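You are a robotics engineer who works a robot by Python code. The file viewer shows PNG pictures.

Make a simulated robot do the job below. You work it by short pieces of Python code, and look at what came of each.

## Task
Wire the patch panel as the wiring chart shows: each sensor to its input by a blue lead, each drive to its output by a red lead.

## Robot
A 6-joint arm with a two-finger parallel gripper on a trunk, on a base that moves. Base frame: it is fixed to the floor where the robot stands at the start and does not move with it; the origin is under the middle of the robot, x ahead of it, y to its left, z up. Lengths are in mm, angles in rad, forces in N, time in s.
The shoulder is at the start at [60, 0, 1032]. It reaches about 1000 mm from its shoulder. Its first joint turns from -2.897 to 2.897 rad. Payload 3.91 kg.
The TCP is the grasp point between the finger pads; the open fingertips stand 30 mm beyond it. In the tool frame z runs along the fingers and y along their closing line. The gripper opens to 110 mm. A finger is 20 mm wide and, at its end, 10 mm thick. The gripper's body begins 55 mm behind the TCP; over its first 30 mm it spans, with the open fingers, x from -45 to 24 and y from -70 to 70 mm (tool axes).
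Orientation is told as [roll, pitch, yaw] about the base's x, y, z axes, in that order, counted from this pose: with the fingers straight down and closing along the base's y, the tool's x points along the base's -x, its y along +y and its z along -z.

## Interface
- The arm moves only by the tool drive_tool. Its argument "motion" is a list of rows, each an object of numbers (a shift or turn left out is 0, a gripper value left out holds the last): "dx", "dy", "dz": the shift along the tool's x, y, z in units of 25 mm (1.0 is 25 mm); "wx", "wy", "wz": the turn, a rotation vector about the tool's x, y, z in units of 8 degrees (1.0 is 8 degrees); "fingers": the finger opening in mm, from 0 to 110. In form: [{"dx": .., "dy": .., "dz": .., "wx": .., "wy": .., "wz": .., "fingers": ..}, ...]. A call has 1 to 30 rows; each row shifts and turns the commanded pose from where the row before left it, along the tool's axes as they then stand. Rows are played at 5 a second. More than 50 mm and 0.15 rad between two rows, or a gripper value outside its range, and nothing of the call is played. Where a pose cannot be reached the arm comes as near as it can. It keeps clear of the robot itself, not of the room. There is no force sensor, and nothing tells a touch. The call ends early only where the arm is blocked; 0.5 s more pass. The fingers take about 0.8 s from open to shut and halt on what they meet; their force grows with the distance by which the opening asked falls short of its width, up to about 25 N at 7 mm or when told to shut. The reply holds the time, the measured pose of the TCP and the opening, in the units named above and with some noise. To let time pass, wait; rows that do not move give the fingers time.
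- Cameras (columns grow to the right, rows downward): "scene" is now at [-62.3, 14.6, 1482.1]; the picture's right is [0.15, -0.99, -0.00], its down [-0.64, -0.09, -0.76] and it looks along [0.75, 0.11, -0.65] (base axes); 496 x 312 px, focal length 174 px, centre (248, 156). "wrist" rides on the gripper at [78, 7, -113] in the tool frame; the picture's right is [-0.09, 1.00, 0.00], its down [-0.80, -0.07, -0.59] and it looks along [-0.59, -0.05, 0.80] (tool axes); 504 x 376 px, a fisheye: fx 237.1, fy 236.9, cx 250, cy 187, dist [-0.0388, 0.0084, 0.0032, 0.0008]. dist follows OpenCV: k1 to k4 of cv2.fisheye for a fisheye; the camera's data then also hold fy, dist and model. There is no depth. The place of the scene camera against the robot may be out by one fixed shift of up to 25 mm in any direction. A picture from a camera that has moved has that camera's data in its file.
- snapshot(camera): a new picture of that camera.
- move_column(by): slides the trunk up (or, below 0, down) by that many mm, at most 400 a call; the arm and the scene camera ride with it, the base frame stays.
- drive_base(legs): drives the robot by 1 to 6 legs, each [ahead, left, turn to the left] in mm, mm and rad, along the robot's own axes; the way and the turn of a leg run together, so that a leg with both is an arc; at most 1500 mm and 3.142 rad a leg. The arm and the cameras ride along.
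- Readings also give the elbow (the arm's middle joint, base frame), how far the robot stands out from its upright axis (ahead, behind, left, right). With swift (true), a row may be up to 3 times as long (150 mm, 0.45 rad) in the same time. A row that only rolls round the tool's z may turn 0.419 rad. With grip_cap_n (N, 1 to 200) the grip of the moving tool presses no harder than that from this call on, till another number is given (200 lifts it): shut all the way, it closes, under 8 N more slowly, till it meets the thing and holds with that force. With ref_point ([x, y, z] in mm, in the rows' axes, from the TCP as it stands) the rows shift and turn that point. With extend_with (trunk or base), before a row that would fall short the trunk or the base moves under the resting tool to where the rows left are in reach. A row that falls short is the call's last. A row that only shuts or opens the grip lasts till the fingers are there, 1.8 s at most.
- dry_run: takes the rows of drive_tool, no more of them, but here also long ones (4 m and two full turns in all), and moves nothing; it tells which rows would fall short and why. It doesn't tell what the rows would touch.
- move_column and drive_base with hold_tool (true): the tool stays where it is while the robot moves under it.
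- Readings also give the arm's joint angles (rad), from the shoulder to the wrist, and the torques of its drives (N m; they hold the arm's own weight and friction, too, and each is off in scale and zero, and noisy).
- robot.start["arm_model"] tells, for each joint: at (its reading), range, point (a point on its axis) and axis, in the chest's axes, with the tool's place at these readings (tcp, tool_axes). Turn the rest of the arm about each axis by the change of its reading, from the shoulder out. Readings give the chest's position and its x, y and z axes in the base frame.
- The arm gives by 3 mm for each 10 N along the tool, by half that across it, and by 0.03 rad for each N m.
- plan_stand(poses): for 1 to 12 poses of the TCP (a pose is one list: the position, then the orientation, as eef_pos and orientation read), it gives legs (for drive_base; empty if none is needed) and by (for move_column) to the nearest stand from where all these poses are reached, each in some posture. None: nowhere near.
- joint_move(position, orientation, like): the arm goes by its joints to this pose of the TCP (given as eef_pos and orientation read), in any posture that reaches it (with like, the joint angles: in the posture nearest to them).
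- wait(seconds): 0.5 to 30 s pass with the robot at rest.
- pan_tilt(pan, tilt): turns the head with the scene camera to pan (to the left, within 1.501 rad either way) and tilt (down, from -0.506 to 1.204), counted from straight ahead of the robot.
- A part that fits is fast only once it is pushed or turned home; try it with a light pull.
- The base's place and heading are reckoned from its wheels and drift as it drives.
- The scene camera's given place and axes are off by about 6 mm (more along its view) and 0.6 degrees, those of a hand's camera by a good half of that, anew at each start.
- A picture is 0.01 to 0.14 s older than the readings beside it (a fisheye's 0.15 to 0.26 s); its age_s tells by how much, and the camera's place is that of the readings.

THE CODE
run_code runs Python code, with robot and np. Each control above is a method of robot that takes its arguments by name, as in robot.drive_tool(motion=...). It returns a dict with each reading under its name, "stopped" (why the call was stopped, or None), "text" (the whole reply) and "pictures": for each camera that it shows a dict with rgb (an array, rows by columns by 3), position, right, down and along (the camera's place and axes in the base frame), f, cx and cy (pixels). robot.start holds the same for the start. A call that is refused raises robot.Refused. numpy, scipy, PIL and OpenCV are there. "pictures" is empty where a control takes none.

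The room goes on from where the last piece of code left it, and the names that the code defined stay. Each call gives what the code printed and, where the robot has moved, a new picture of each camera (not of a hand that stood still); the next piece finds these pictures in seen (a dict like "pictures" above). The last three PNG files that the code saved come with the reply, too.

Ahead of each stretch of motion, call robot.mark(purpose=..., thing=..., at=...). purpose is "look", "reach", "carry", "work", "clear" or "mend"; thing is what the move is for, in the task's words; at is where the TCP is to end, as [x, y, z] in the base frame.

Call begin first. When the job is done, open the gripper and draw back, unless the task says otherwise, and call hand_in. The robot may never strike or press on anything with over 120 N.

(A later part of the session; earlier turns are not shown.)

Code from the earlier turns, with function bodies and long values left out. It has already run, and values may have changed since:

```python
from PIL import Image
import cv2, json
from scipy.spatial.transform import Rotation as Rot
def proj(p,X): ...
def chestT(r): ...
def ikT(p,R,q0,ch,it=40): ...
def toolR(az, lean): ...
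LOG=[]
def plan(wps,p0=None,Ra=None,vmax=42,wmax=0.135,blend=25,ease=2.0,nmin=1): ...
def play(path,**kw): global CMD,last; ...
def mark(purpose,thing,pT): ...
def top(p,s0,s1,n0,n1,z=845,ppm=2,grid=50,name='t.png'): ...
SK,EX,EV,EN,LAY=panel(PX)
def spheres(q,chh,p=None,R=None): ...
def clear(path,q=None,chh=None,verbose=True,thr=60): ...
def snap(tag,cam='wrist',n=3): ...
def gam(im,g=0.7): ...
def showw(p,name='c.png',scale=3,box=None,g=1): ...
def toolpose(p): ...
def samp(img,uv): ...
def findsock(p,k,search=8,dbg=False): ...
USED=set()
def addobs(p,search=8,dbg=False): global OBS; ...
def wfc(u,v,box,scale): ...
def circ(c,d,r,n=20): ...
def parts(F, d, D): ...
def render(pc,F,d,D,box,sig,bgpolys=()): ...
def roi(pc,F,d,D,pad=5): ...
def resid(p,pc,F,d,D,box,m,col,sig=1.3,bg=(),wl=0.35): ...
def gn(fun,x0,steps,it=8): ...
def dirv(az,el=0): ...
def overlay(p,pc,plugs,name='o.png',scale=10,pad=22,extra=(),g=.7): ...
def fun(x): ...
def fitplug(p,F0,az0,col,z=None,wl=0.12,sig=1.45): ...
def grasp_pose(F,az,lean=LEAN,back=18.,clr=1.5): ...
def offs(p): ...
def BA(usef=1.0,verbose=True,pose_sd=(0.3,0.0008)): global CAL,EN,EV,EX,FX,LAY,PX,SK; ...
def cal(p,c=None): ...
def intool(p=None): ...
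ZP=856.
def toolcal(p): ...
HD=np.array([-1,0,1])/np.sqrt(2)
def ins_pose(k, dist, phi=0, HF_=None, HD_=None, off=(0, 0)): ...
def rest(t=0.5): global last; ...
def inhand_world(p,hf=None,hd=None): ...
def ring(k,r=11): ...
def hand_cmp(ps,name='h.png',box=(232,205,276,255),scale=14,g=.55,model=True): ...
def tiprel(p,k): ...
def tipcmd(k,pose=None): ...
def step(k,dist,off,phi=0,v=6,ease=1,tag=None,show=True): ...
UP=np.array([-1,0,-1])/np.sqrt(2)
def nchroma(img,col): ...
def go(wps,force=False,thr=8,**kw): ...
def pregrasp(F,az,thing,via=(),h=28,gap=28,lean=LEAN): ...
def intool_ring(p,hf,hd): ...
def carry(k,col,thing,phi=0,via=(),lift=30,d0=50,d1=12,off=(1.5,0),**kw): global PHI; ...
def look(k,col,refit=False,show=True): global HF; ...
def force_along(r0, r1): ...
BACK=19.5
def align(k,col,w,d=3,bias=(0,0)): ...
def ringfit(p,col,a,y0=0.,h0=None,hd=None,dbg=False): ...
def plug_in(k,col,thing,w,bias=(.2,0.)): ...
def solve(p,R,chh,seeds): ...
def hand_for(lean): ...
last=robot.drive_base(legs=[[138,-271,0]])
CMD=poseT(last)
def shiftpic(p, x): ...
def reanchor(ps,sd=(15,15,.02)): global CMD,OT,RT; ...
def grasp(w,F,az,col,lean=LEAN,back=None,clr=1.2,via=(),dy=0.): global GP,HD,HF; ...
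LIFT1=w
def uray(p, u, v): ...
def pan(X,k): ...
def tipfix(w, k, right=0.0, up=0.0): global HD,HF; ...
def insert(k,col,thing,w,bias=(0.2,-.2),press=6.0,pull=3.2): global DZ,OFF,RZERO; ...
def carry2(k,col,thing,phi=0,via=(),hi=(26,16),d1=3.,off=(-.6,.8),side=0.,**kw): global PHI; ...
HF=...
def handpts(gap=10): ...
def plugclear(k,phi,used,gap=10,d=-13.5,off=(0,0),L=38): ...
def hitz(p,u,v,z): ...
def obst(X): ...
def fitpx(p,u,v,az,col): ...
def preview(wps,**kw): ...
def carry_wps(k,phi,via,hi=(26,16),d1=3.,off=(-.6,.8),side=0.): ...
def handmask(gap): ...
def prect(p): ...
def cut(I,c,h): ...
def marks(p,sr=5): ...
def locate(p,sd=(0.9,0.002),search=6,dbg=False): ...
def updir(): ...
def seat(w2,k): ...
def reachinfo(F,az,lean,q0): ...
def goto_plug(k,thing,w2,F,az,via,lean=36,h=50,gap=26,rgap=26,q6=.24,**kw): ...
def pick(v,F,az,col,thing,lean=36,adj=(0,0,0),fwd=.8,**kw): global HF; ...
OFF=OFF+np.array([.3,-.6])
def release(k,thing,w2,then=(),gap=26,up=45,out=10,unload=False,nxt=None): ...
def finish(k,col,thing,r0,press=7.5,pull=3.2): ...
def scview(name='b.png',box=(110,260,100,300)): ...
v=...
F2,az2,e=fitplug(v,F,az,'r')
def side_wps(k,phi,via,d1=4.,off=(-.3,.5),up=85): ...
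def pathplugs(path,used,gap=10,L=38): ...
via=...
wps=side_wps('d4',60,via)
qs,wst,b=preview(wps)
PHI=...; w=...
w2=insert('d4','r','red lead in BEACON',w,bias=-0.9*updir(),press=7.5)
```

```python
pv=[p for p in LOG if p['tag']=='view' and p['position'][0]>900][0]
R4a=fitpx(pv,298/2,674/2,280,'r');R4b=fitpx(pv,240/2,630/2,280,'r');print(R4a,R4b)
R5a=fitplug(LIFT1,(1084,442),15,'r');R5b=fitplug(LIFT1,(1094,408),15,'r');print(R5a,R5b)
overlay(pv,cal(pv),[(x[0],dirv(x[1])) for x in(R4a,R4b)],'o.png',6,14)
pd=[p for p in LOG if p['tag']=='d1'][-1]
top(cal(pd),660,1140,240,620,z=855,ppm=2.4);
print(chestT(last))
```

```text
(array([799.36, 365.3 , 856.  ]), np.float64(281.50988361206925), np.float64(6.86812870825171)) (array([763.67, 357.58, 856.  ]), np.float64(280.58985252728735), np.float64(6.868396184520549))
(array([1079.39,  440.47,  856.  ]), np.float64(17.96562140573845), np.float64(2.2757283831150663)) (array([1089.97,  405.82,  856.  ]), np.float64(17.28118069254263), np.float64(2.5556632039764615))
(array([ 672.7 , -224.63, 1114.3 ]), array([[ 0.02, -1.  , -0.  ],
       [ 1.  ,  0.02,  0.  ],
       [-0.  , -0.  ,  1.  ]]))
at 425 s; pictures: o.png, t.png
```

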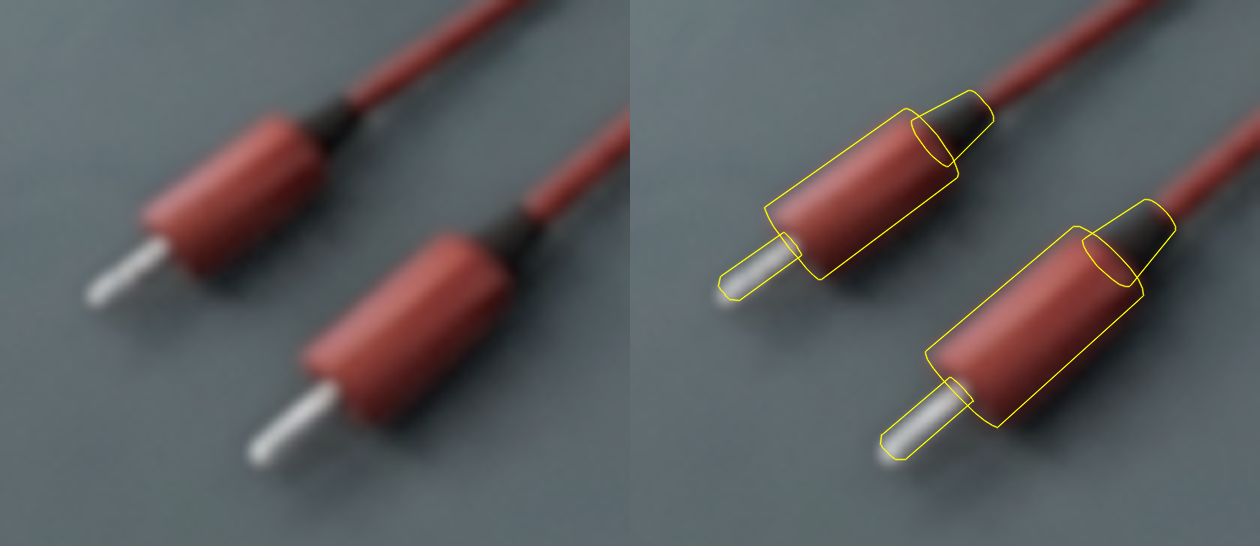

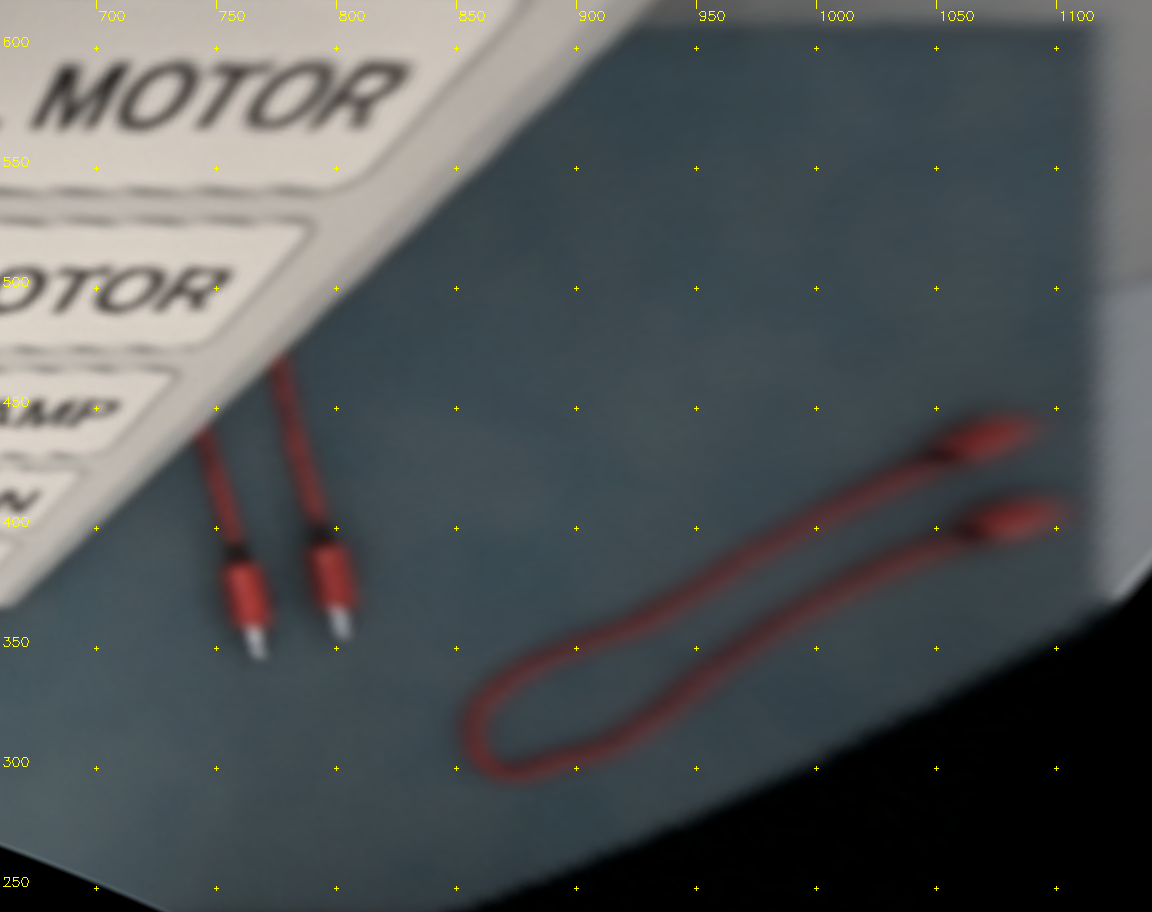

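```python
scs=[(i,p) for i,p in enumerate(LOG) if p['cam']=='scene' and 'q' in p]
print([(i,np.round(p['meas'][0]).tolist(),np.round(p['q'],1).tolist()) for i,p in scs])
def armov(p,scale=2.4):
    chh=chestT(last);X,rad,nm=spheres(np.array(p['q']),chh,*p['meas']);im=cv2.resize(gam(p['rgb'],.7),None,fx=scale,fy=scale,interpolation=cv2.INTER_CUBIC)
    for x,r,n in zip(X,rad,nm):
        d=(x-p['position'])@p['along']
        if d<60 or n=='upper': continue
        uv=(proj(p,x)+.5)*scale;cv2.circle(im,tuple(int(a) for a in uv),max(int(r*p['f']/d*scale),2),{'wrist':(255,255,0),'forearm':(0,255,0),'elbow':(0,255,255)}.get(n,(255,0,255)),1,cv2.LINE_AA)
    return im
sel=[p for i,p in scs if p['meas'][0][2]>1280 and p['meas'][0][0]<300][-1]
Image.fromarray(armov(sel,4)[:800,:1100]).save('a.png')
sc=snap('sc','scene',3);Image.fromarray(armov(sc,5)[250:1250,900:1800]).save('b.png')
```

```text
[(5, [371.0, 251.0, 921.0], [0.1, 0.9, 0.0, 1.3, 0.8, 1.2, -2.0]), (11, [321.0, 300.0, 968.0], [-0.3, 0.7, 0.0, 1.4, -0.1, 0.7, 0.4]), (25, [254.0, 188.0, 1002.0], [-0.4, 0.5, 0.0, 1.6, 0.0, 0.7, -0.0]), (36, [318.0, 71.0, 1210.0], [-0.4, 0.1, 0.0, 1.5, 0.0, 1.5, -0.4]), (40, [467.0, 120.0, 890.0], [-0.0, 0.7, 0.0, 1.8, -0.0, 0.7, -0.1]), (54, [900.0, 335.0, 1451.0], [0.3, 0.4, 0.0, 0.7, 0.2, 1.7, -0.4]), (56, [499.0, 168.0, 1440.0], [-0.7, 0.0, 0.0, 1.2, -0.1, 1.7, 0.5]), (62, [321.0, 424.0, 1066.0], [-0.7, 0.9, 0.0, 0.9, -0.1, 1.2, 0.7]), (67, [200.0, 358.0, 992.0], [-0.9, 1.1, 0.0, 0.9, -0.2, 1.0, 1.0]), (79, [834.0, 454.0, 942.0], [0.3, 1.0, 0.0, 1.1, 0.8, 0.8, -1.6]), (82, [880.0, 337.0, 1457.0], [0.3, 0.4, 0.0, 0.7, 0.1, 1.6, -0.3]), (99, [387.0, 362.0, 940.0], [-0.6, 0.9, 0.0, 1.4, 0.3, 0.5, 0.5]), (107, [208.0, 76.0, 1130.0], [-1.2, 0.6, 0.0, 1.3, -0.0, 1.2, 1.5]), (111, [224.0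, 58.0, 1306.0], [-1.4, 0.4, 0.0, 1.2, -0.3, 1.5, 1.3]), (113, [224.0, 58.0, 1306.0], [-1.4, 0.4, 0.0, 1.2, -0.3, 1.5, 1.3]), (119, [384.0, 377.0, 969.0], [-0.6, 0.9, 0.0, 1.3, 0.3, 0.6, 0.5]), (128, [386.0, 394.0, 1001.0], [-0.5, 0.8, 0.0, 1.3, 0.3, 0.7, 0.6])]
at 425 s; pictures: a.png, b.png
```

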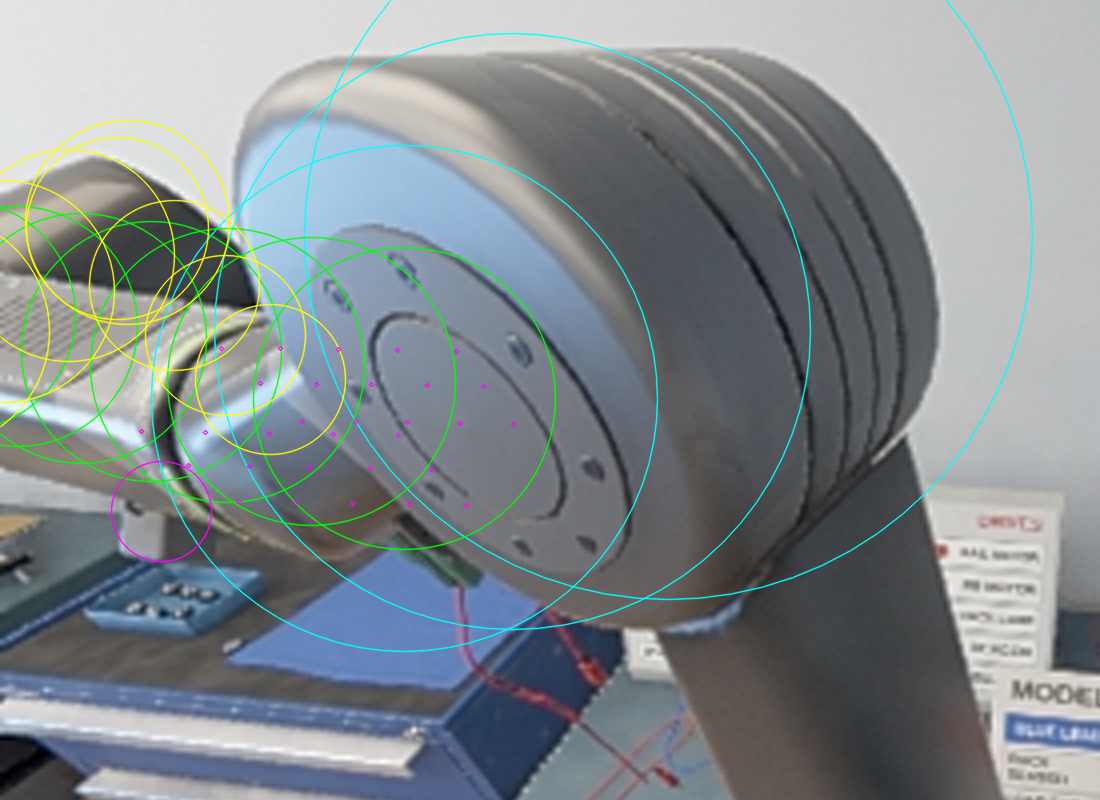

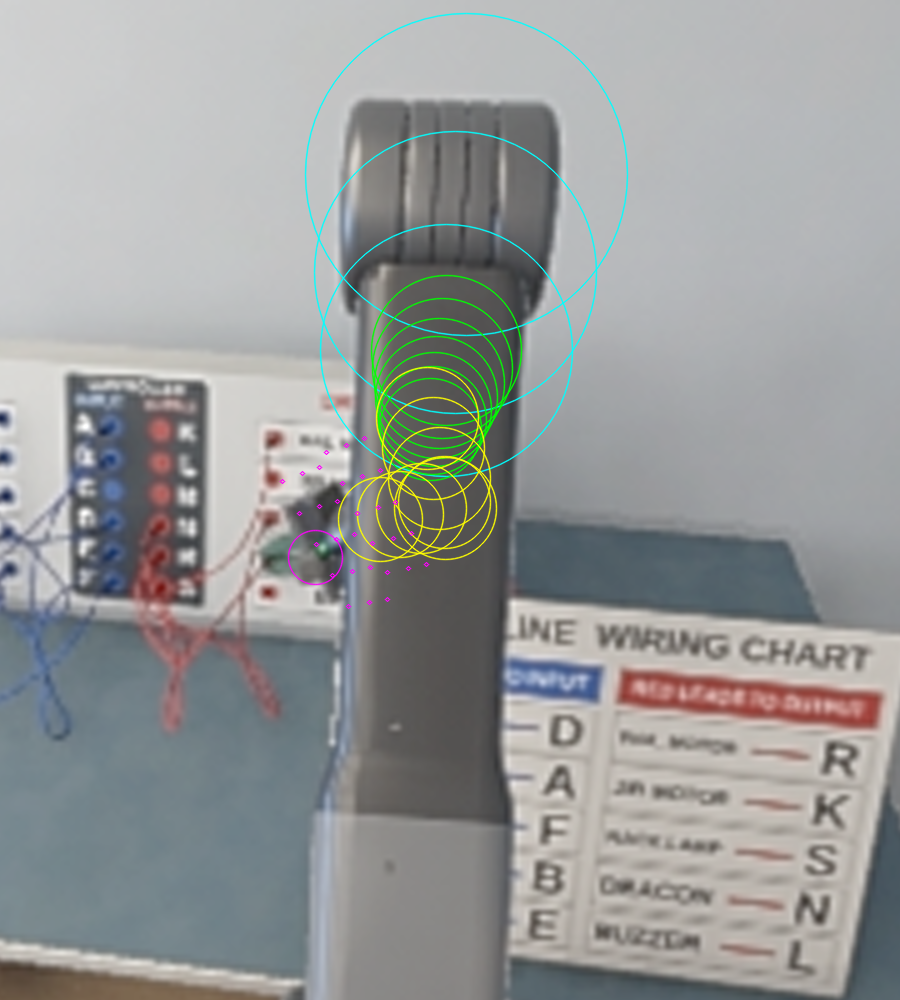

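```python
R5a=fitplug(pd,(1078,441),22,'r');R5b=fitplug(pd,(1090,407),20,'r');print(R5a,R5b)
chh=chestT(last)
def reach2(F,az,lean,q0,chh=chh,roll=0):
    gp,gR=grasp_pose(np.r_[F[:2],ZP],az,lean=lean,back=BACK,clr=1.2)
    if roll:
        Rr=Rot.from_rotvec(np.radians(roll)*dirv(az)).as_matrix();c=np.r_[F[:2],ZP];gp=c+Rr@(gp-c);gR=Rr@gR
    q,e=ikT(gp,gR,q0,chh,150);X,rad,nm=spheres(q,chh,gp,gR);nm=np.array(nm);out={}
    for kk,d in obst(X).items():
        if kk=='table': continue
        for n in set(nm):
            m=(d-rad)[nm==n].min()
            if m<50: out[kk+':'+n]=round(m)
    print(np.round(F[:2]),round(az),lean,roll,q,round(e,4),out)
for lean in (22,26,30,34):
    reach2(R5a[0],R5a[1],lean,[.4,1.1,0,1.0,-.6,1.0,1.2])
for lean in (26,30,34):
    reach2(R5b[0],R5b[1],lean,[.4,1.1,0,1.0,-.6,1.0,1.2])
for lean in (20,26,33):
  for roll in (0,-6,6):
    reach2(R4a[0],281,lean,[.2,.9,0,1.4,-.2,1.4,2.9],roll=roll)
for lean in (20,26,33):
    reach2(R4a[0],266,lean,[.2,.9,0,1.4,.2,1.4,-2.9])
```

```text
(array([1064.32,  434.67,  856.  ]), np.float64(25.958822924639396), np.float64(5.728487381122835)) (array([1077.66,  402.41,  856.  ]), np.float64(20.715519388389158), np.float64(4.351073586936886))
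[1064.  435.] 26 22 0 [ 0.38  1.16  0.    1.14 -0.46  0.59  1.07] 0.0001 {'chart:forearm': 48, 'chart:elbow': 27}
[1064.  435.] 26 26 0 [ 0.38  1.16  0.    1.21 -0.64  0.51  1.24] 0.0 {'chart:forearm': 40, 'chart:elbow': 24}
[1064.  435.] 26 30 0 [ 0.38  1.15  0.    1.28 -0.87  0.44  1.47] 0.0 {'chart:forearm': 28, 'chart:elbow': 20}
[1064.  435.] 26 34 0 [ 0.39  1.15  0.    1.35 -1.16  0.4   1.75] 0.0002 {'chart:forearm': 14, 'chart:elbow': 17, 'strut:forearm': 37}
[1078.  402.] 21 26 0 [ 0.41  1.13  0.    1.28 -0.7   0.49  1.37] 0.0 {'chart:forearm': 28, 'chart:elbow': 27, 'strut:forearm': 49}
[1078.  402.] 21 30 0 [ 0.42  1.13  0.    1.35 -0.95  0.44  1.61] 0.0 {'chart:forearm': 15, 'chart:elbow': 24, 'strut:forearm': 42}
[1078.  402.] 21 34 0 [ 0.43  1.13  0.    1.4  -1.22  0.42  1.87] 0.0 {'chart:forearm': 4, 'chart:elbow': 22, 'strut:forearm': 35}
[799. 365.] 281 20 0 [ 0.05  1.16  0.    1.07 -0.09  1.25  2.92] 0.0 {'panel:forearm': 12, 'panel:wrist': 5}
[799. 365.] 281 20 -6 [ 0.09  1.17  0.    1.03 -0.    1.31  2.83] 0.0 {'panel:forearm': 31, 'panel:wrist': 27}
[799. 365.] 281 20 6 [ 0.02  1.15  0.    1.12 -0.19  1.2   3.  ] 0.0272 {'chart:elbow': 50, 'panel:forearm': -7, 'panel:wrist': -17, 'panel:body': 46}
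[799. 365.] 281 26 0 [ 0.04  1.21  0.    0.99 -0.11  1.38  2.93] 0.0 {'chart:elbow': 48, 'panel:forearm': 9, 'panel:wrist': 1}
[799. 365.] 281 26 -6 [ 0.08  1.22  0.    0.94 -0.03  1.44  2.84] 0.0 {'chart:elbow': 49, 'panel:forearm': 26, 'panel:wrist': 22}
[799. 365.] 281 26 6 [ 0.01  1.2   0.    1.03 -0.19  1.34  3.  ] 0.0282 {'chart:elbow': 45, 'panel:forearm': -11, 'panel:wrist': -20, 'panel:body': 44}
[799. 365.] 281 33 0 [ 0.04  1.27  0.    0.88 -0.13  1.55  2.94] 0.0001 {'chart:elbow': 46, 'panel:forearm': 3, 'panel:wrist': -4}
[799. 365.] 281 33 -6 [ 0.06  1.29  0.    0.84 -0.06  1.59  2.85] 0.0002 {'chart:elbow': 48, 'panel:forearm': 19, 'panel:wrist': 16}
[799. 365.] 281 33 6 [ 0.01  1.26  0.    0.93 -0.2   1.5   3.  ] 0.0261 {'chart:elbow': 43, 'panel:forearm': -14, 'panel:wrist': -23, 'panel:body': 43}
[799. 365.] 266 20 0 [ 0.09  1.17  0.    1.04 -0.01  1.28 -3.  ] 0.1724 {'panel:forearm': 33, 'panel:wrist': 30}
[799. 365.] 266 26 0 [ 0.09  1.22  0.    0.94 -0.01  1.43 -3.  ] 0.1712 {'chart:elbow': 49, 'panel:forearm': 34, 'panel:wrist': 31}
[799. 365.] 266 33 0 [ 0.09  1.29  0.    0.83 -0.02  1.6  -3.  ] 0.1707 {'chart:elbow': 49, 'panel:forearm': 32, 'panel:wrist': 33}
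at 425 s; pictures: none, as the robot has not moved
```

```python
F=np.array([1078,440,856.]);az=25
gp,gR=grasp_pose(F,az,lean=28,back=BACK,clr=1.2)
then=[(np.array([575,355,1090.]),toolR(115,22),19,30),(np.array([740,370,1190.]),toolR(85,10),26),(np.array([980,405,1110.]),toolR(38,20),26),(gp+[0,0,100],gR,26,34),(gp+[0,0,45],gR,26,22)]
p1,R1=ins_pose('d4',w2['vis'][2]+DZ,PHI,off=OFF);pb=p1-35*R1[:,2]+0*EN
wps=[(pb,R1,None,28)]+then+[(gp,gR,None,12)]
qs,wst,b=preview(wps,p0=p1,Ra=R1);print(pathplugs(plan(wps,p0=p1,Ra=R1),USED,19))
if wst<2e-3 and all(x[0]>=18 for x in b.values()) and qs[:,5].min()>.3:
    v=release('d4','red lead in BEACON',w2,then=then,gap=19,up=35,out=0)
    showw(v,'a.png',2);top(cal(v),1000,1130,370,490,z=856,ppm=6,grid=10);
```

```text
rows 35 ik 0.0001 maxdq [0.06 0.06 0.   0.07 0.13 0.11 0.1 ] q6min 0.5 q7 -0.39 1.31 {'chart': (19, 'elbow', 34), 'panel': (25, 'body', 0)}
{'d3': (5.9, 0)}
rows 32 ik 0.0002 {'chart': (26, 'cam', 7), 'panel': (21, 'body', 0)}
t 433.2 at [1055.14  427.76  929.2 ] err [ 2.51 -0.41  1.82] rot err deg [-0.24 -0.2  -0.19] gap 26.0 q [0.382, 1.094, 0.0, 1.19, -0.627, 0.574, 1.22]
at 434 s; pictures: scene, wrist, a.png, t.png
```

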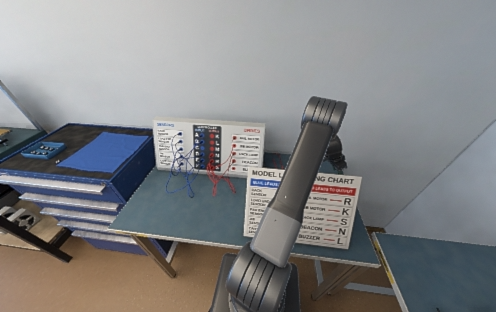

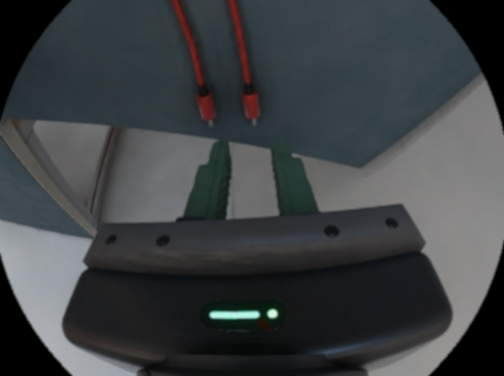

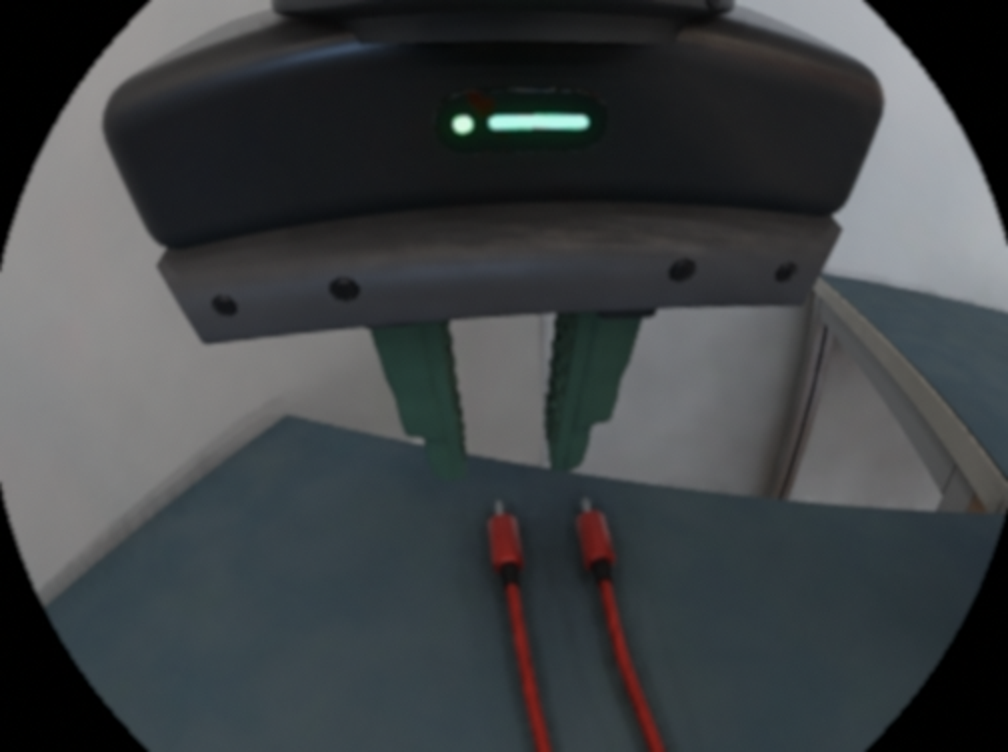

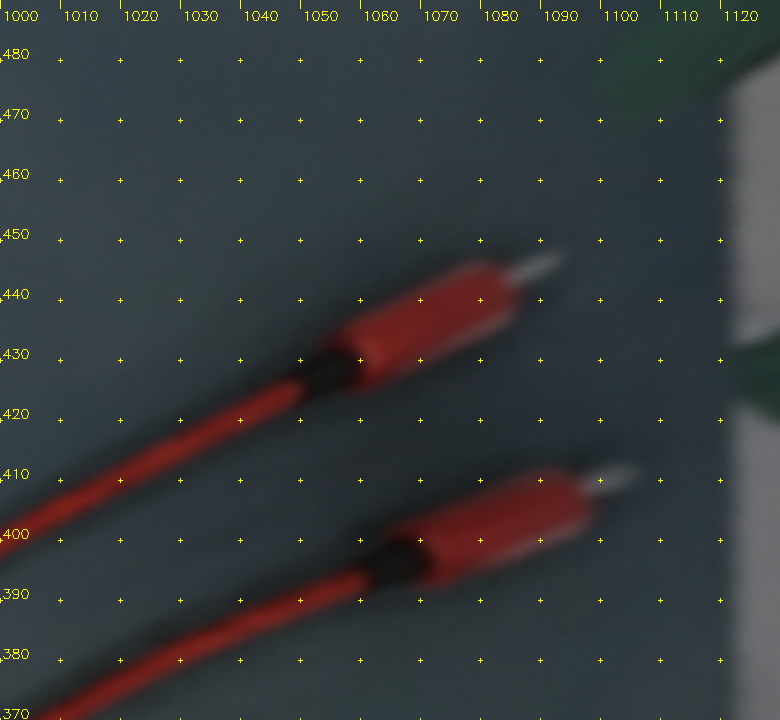

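```python
F2,az2,e=fitpx(v,505/2,542/2,25,'r');print(F2,az2,e)
reach2(F2,az2,28,last['joint angles'])
if e<9 and pick(v,F2,az2,'r','fourth red lead (behind the chart, far right)',lean=28,adj=(.3,0,.5),fwd=0.):
    mark('carry','fourth red lead to output L',ins_pose('L',-12.5,15)[0])
    go([(CMD[0]+[-4,-2,55],CMD[1],None,22),(np.array([1020,415,1040.]),toolR(30,26),None,34),(np.array([960,380,1230.]),toolR(58,24),None,34),(np.array([900,345,1420.]),toolR(84,22),None,30),(np.array([870,335,1490.]),toolR(90,20),None,26)],ease=3);rest()
    LIFT3=snap('lift',n=1);showw(LIFT3,'a.png',2)
```

```text
[1079.9   440.61  856.  ] 26.78430383131156 4.239495958498917
[1080.  441.] 27 28 0 [ 0.4   1.17  0.    1.2  -0.69  0.48  1.26] 0.0 {'chart:forearm': 36, 'chart:elbow': 19}
t 435.6 at [1054.5   428.89  884.4 ] err [ 2.36 -0.5   2.2 ] rot err deg [ 0.12 -0.35  0.05] gap 10.0 q [0.391, 1.169, 0.0, 1.203, -0.716, 0.483, 1.288]
gap 10.0 tool-target [-1.67  1.07  1.9 ] a 29.5 from table [-12.12  -1.68  38.65] ring [  0.08 -29.36] 18.1 HF [-12.3  -0.3  39.8]
rows 25 ik 0.0002 maxdq 0.12 {'chart': (21, 'elbow', 0)}
t 442.2 at [ 870.37  333.37 1491.6 ] err [ 0.37 -1.63  1.6 ] rot err deg [-0.12 -0.05  0.21] gap 10.0 q [0.272, 0.447, 0.0, 0.511, 0.101, 1.845, -0.248]
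at 443 s; pictures: scene, wrist, h.png, a.png
```

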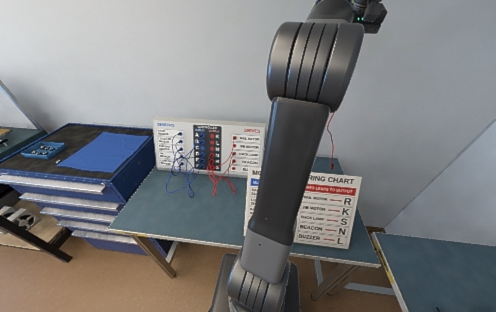

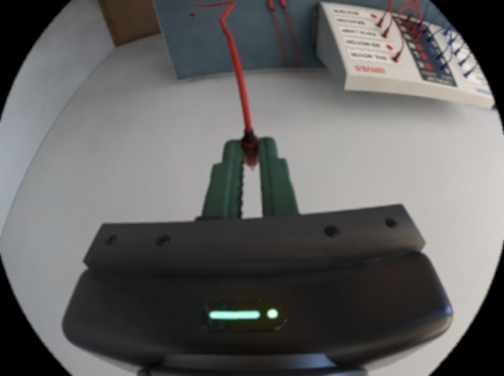

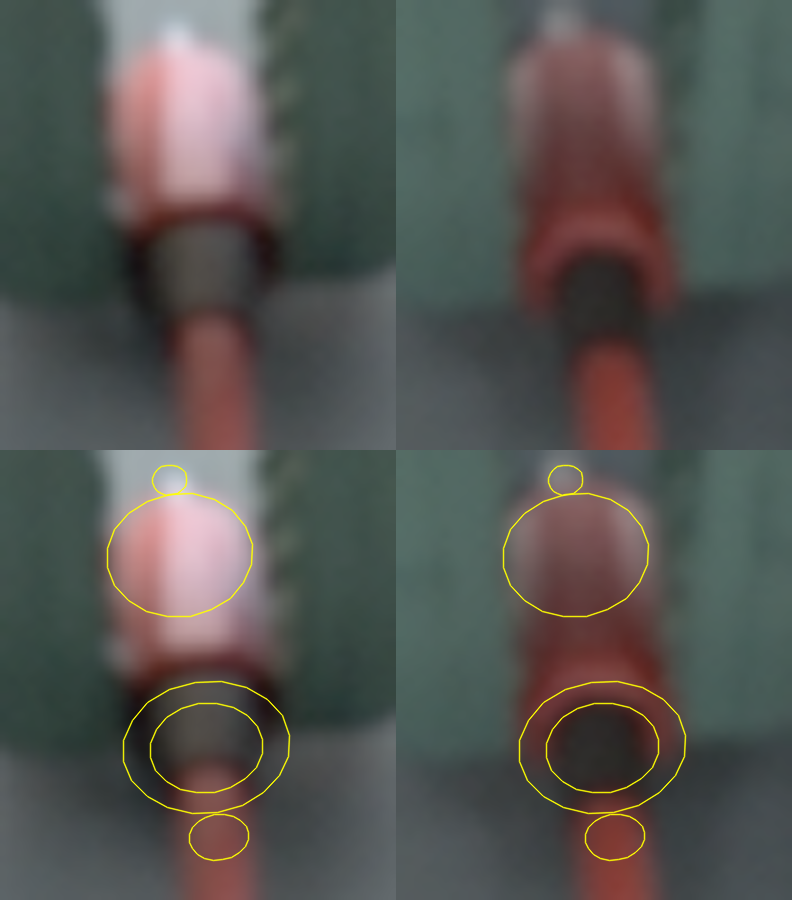

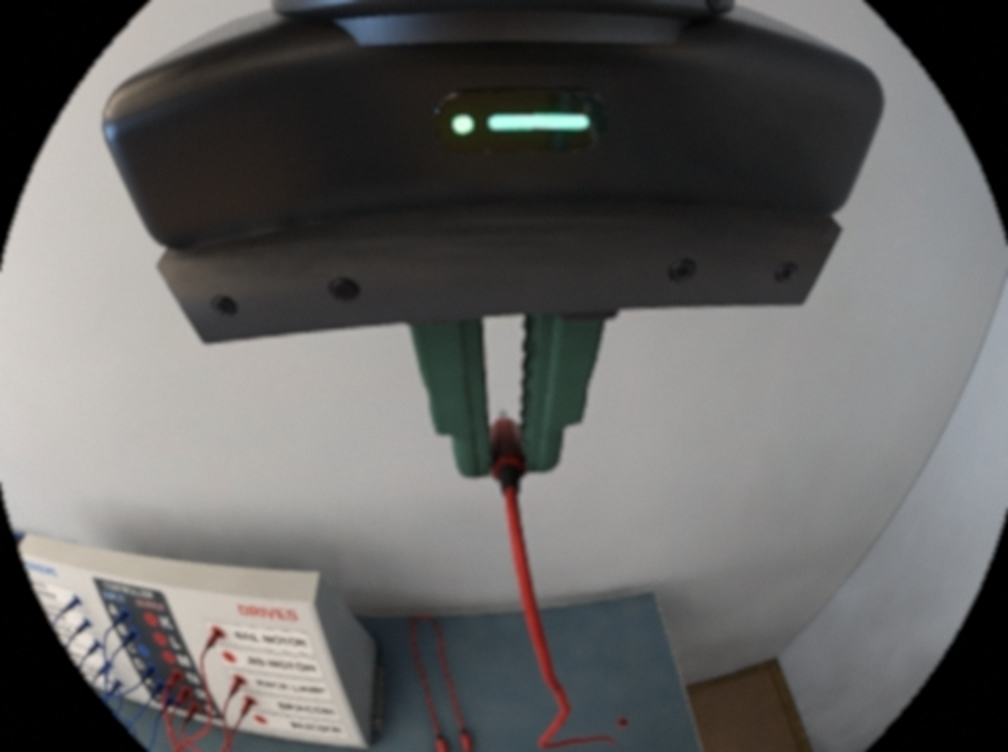

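```python
ims=[]
last=robot.wait(seconds=5)
for i in range(4):
    p=snap('lift',n=1);ims.append(cv2.resize(p['rgb'][::-1,::-1][276:376,190:350],None,fx=4,fy=4,interpolation=cv2.INTER_CUBIC))
Image.fromarray(np.concatenate([np.concatenate(ims[:2],1),np.concatenate(ims[2:],1)],0)).save('a.png')
hand_cmp([GP,p],scale=9)
```

```text
at 450 s; pictures: scene, wrist, a.png, h.png
```

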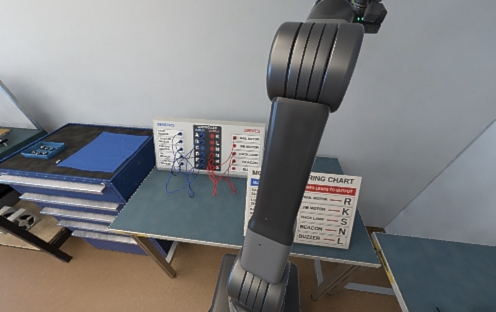

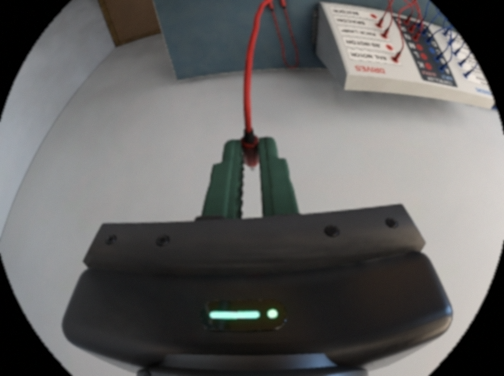

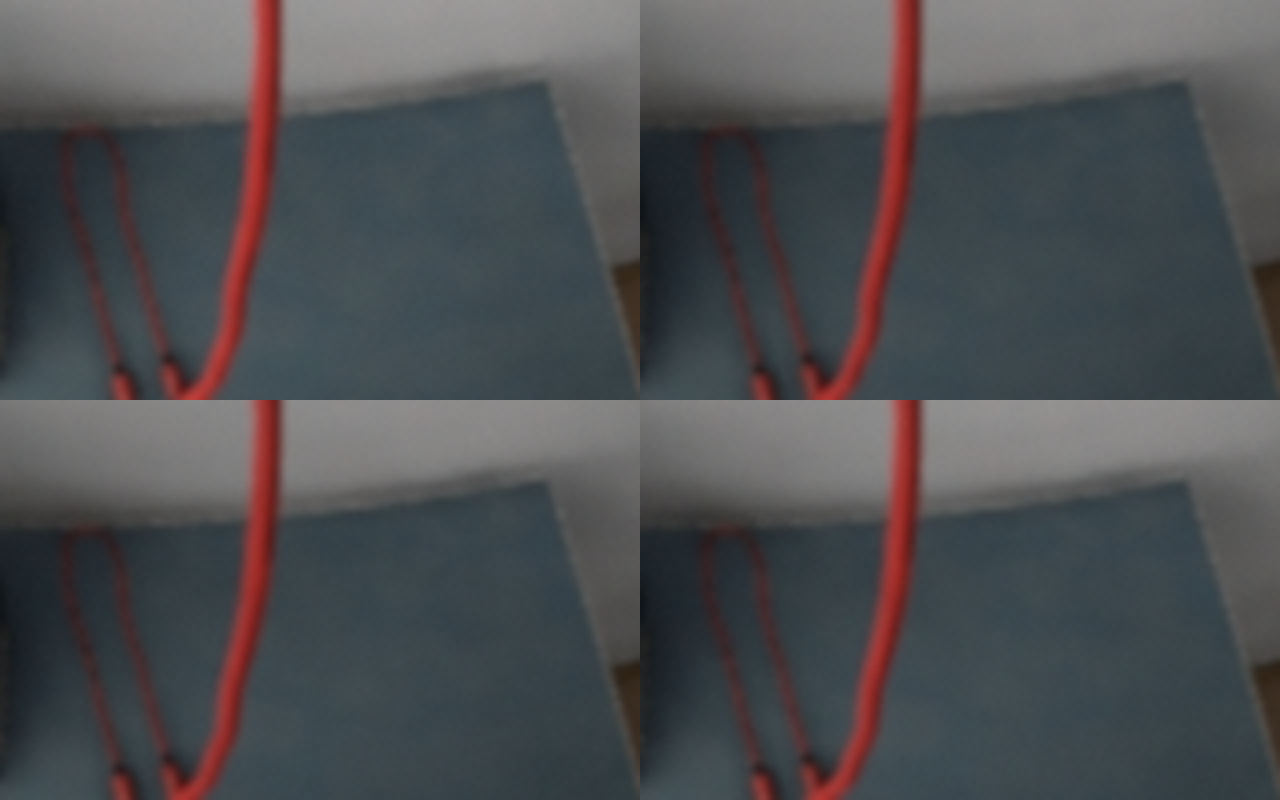

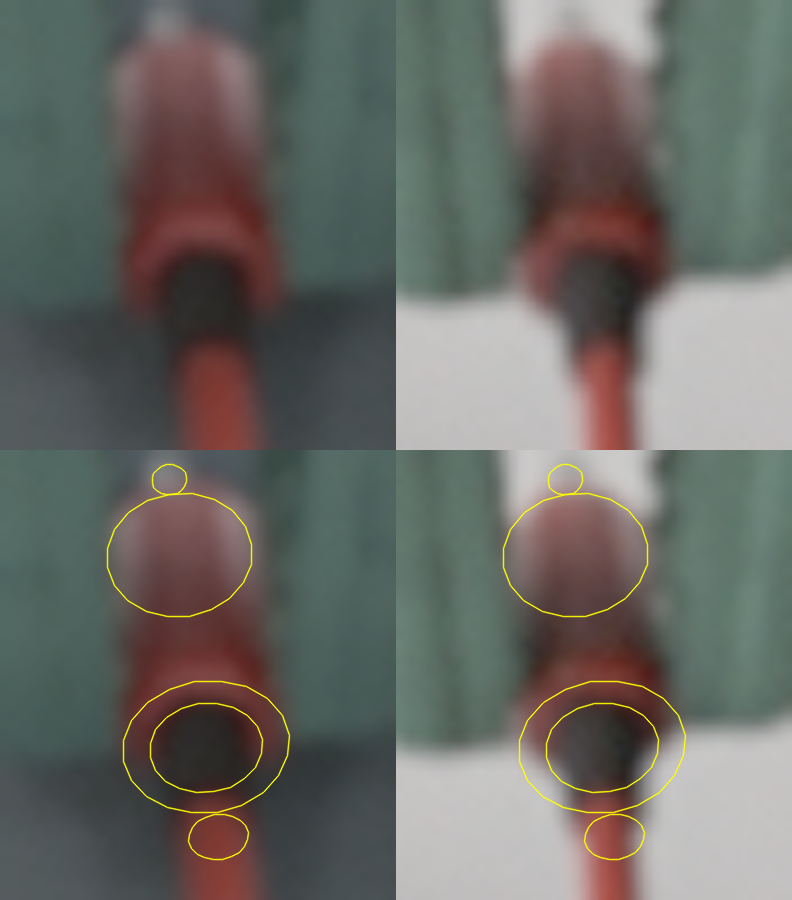

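```python
PHI=14;u_=np.cross([0,1.,0],HD);u_=u_ if u_@UP>0 else -u_
HF=HF+0.8*u_
mark('carry','fourth red lead to output L',ins_pose('L',-12.5,PHI)[0])
w1=[(np.array([565,335,1490.]),toolR(90,20),None,36),(np.array([535,160,1480.]),toolR(90,20),None,30),(np.array([528,150,1400.]),toolR(90,20),None,26),(np.array([455,125,1300.]),toolR(90,18),None,28),(np.array([385,150,1210.]),toolR(92,14),None,30),(np.array([392,290,1135.]),toolR(98,8),None,32)]
pa_=plan(w1,ease=7)
o=np.array([-.3,.6]);tailw=[ins_pose('L',40,PHI,off=o+[8,16])+(None,24),ins_pose('L',9,PHI,off=o+[3,6])+(None,16),ins_pose('L',4,PHI,off=o)+(None,9)]
n0=len(pa_)-4
path=pa_[:n0]+plan([w1[-1]]+tailw,p0=pa_[n0-1][0],Ra=pa_[n0-1][1],ease=1.2)
qs,wst,b=clear(path);print(pathplugs(path[-12:],USED),np.round([np.linalg.norm(path[i+1][0]-path[i][0]) for i in range(len(path)-1)]))
if wst<2e-3 and all(x[0]>=15 for x in b.values()):
    play(path);rest();w=look('L','r',refit=True);showw(w,'a.png',2)
```

```text
rows 44 ik err 0.0001 max dq [0.08 0.06 0.   0.08 0.06 0.05 0.07] 
 qmin [-0.96 -0.05  0.    0.52 -0.25  1.09 -0.24] 
 qmax [0.26 0.84 0.   1.61 0.17 1.84 0.98] 
 qend [-0.54  0.84  0.    1.03  0.17  1.12  0.56]
 clear {'panel': (32, 'body', 43)}
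{} [ 9. 13. 18. 22. 27. 31. 36. 34. 31. 28. 26. 25. 25. 25. 24. 24. 22. 22. 22. 23. 25. 26. 27. 28. 28. 27. 26. 26. 27. 28. 25. 22. 20. 13. 28. 24. 23.
 23. 22. 17. 15. 11.  4.]
t 461.1 at [ 381.92  408.62 1074.  ] err [-0.02 -0.34 -2.48] rot err deg [-0.08 -0.17 -0.11] gap 10.0 q [-0.536, 0.831, 0.0, 1.04, 0.171, 1.11, 0.564]
ring [  0.68 -29.14] 18.5 was [-12.68  -0.3   39.09]
L ['C', 'd5', 'd2', '+12 marks rms 0.4'] vis [-0.11 -1.89  5.26] [ 0.16 -0.11] cmd [-0.39  0.23  4.  ] tq [0.13, -24.68, 0.18, -9.03, -0.8, -0.19, 0.02]
at 462 s; pictures: scene, wrist, o2.png, a.png
```

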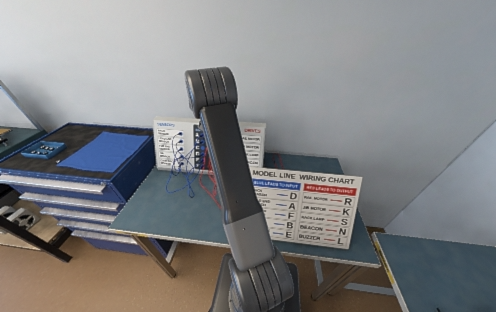

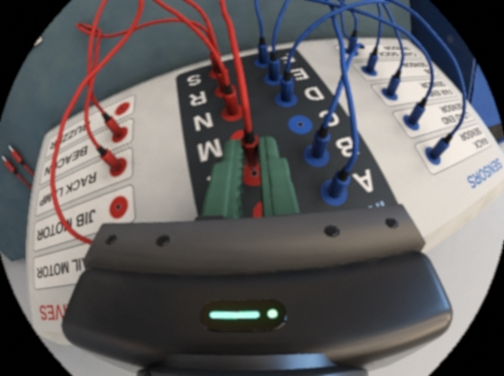

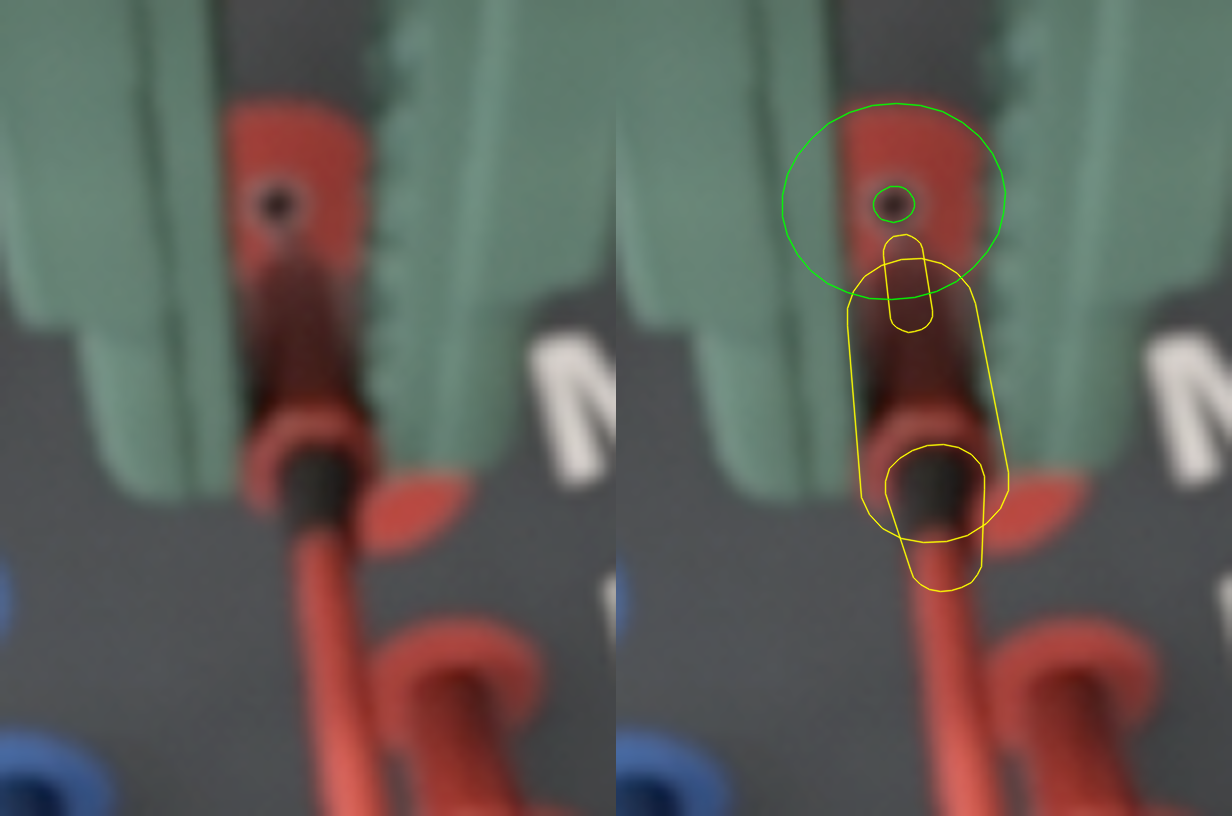

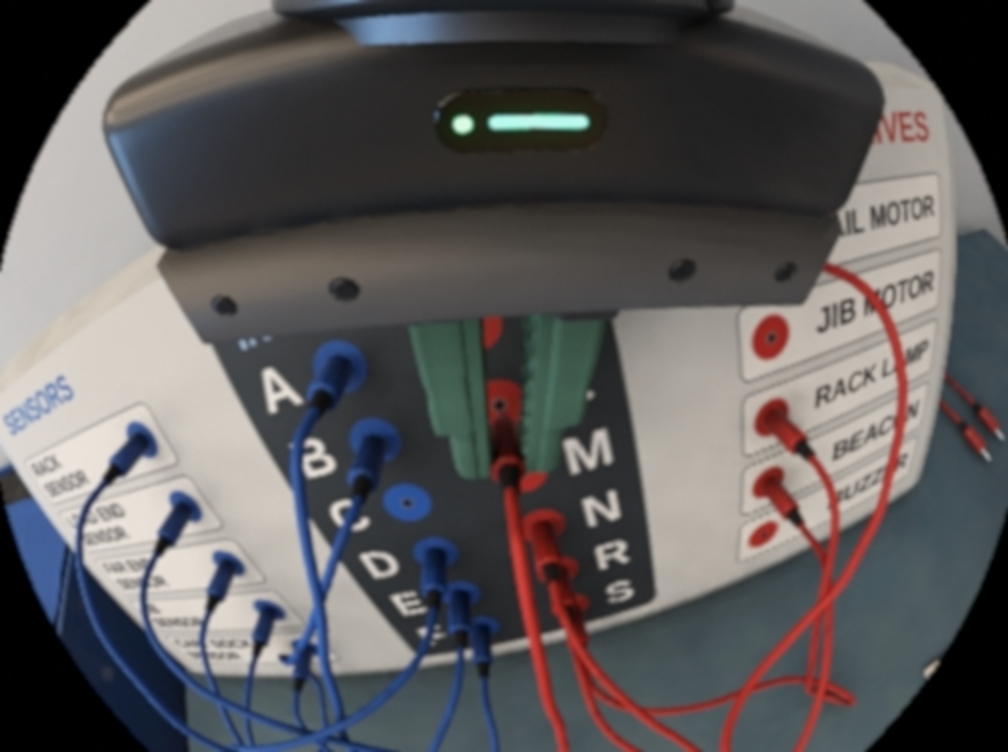

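```python
w2=insert('L','r','red lead in output L',w,bias=-1.0*updir()+[-.1,0],press=7.5)
overlay(w,cal(w),[(SK[k],-EN) for k in('d3','d4')],'o.png',8,10)
```

```text
t 463.0 at [ 381.08  418.25 1071.4 ] err [-0.58 -3.12 -0.32] rot err deg [-0.36 -0.13 -0.05] gap 10.0 q [-0.525, 0.859, 0.0, 1.0, 0.176, 1.131, 0.552]
 half way: force 4.6 meas [-1.1  -0.74 -6.4 ]
t 464.1 at [ 381.57  425.53 1068.1 ] err [-0.05 -7.63  1.85] rot err deg [-0.89 -0.19  0.12] gap 10.0 q [-0.518, 0.887, 0.0, 0.96, 0.178, 1.154, 0.546]
 pressed: force 15.4 meas [ -0.62  -1.06 -14.11]
t 465.0 at [ 381.81  425.09 1068.2 ] err [ 0.16  0.83 -2.18] rot err deg [ 0.11 -0.01 -0.04] gap 10.1 q [-0.522, 0.869, 0.0, 0.988, 0.173, 1.126, 0.55]
t 465.2 at [ 382.09  425.02 1067.8 ] err [ 0.43  1.8  -3.07] rot err deg [ 0.33 -0.15 -0.1 ] gap 10.0 q [-0.524, 0.867, 0.0, 0.993, 0.171, 1.119, 0.552]
L ['C', 'M', 'd5', 'd2', '+13 marks rms 0.5'] vis [ -0.11  -0.91 -13.67] [0.1  0.34] cmd [ -0.63   1.15 -11.3 ] tq [-0.89, -28.8, 0.58, -7.81, -0.56, 1.4, 0.02]
 pulled: force -7.6 depth -13.7 seat -12.9
at 466 s; pictures: scene, wrist, o2.png, o.png
```

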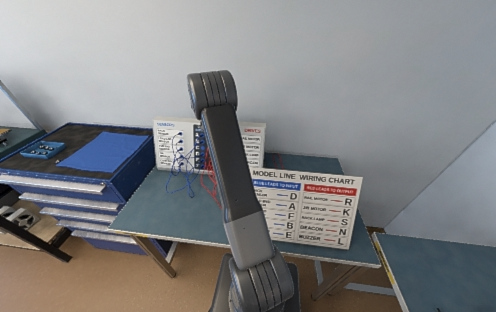

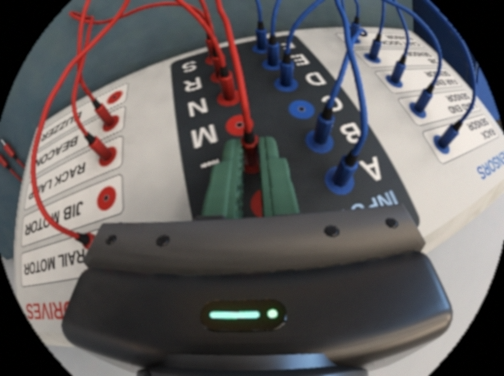

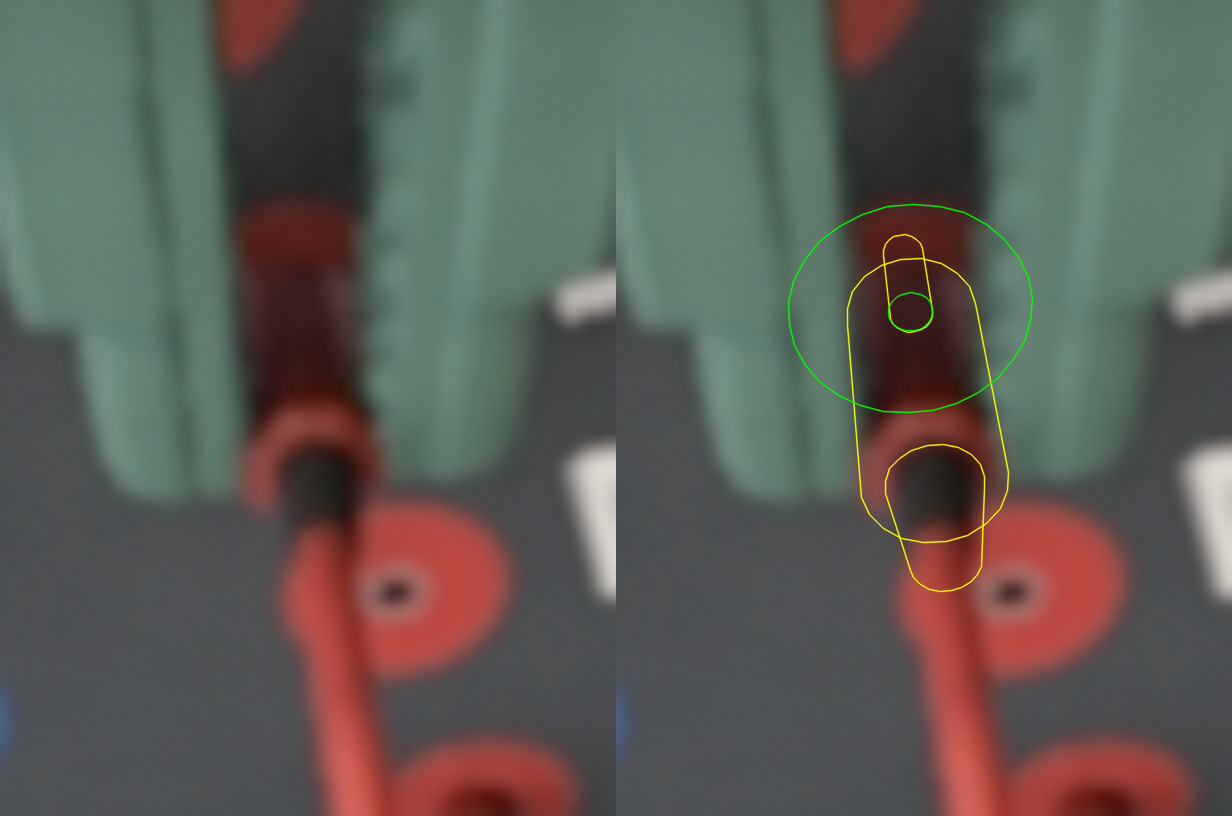

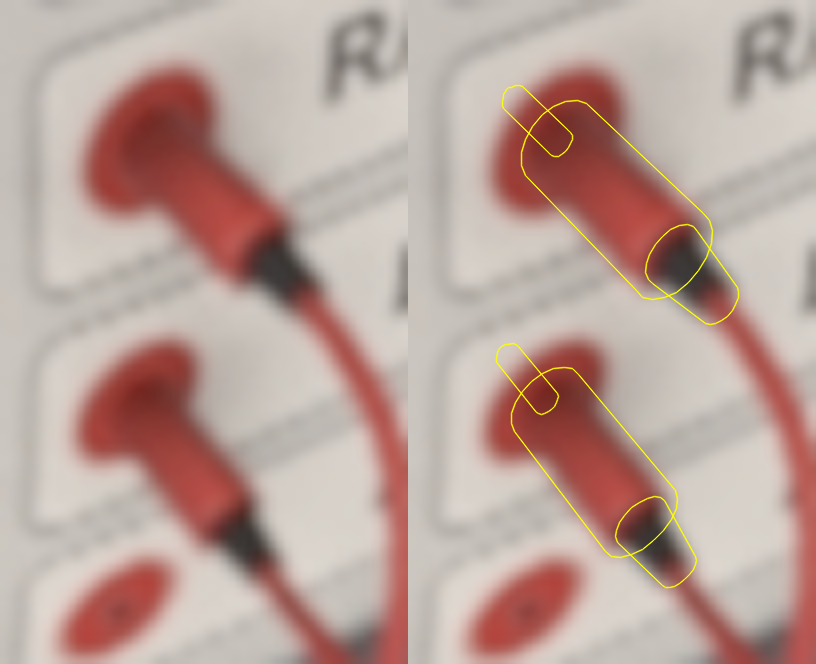

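```python
v=release('L','red lead in output L',w2,then=[(np.array([395,290,1160.]),toolR(85,12),26),(np.array([420,140,1075.]),toolR(42,14),26)])
showw(v,'a.png',2.5)
top(cal(v),250,640,0,380,z=853,ppm=3);
```

```text
rows 14 ik 0.0001 {'panel': (13, 'body', 0)}
t 469.5 at [ 420.16  138.42 1075.9 ] err [ 0.16 -1.58  0.9 ] rot err deg [-0.3  -0.33  0.39] gap 25.7 q [-0.988, 0.429, 0.0, 1.824, -0.29, 0.97, 1.976]
at 470 s; pictures: scene, wrist, a.png, t.png
```

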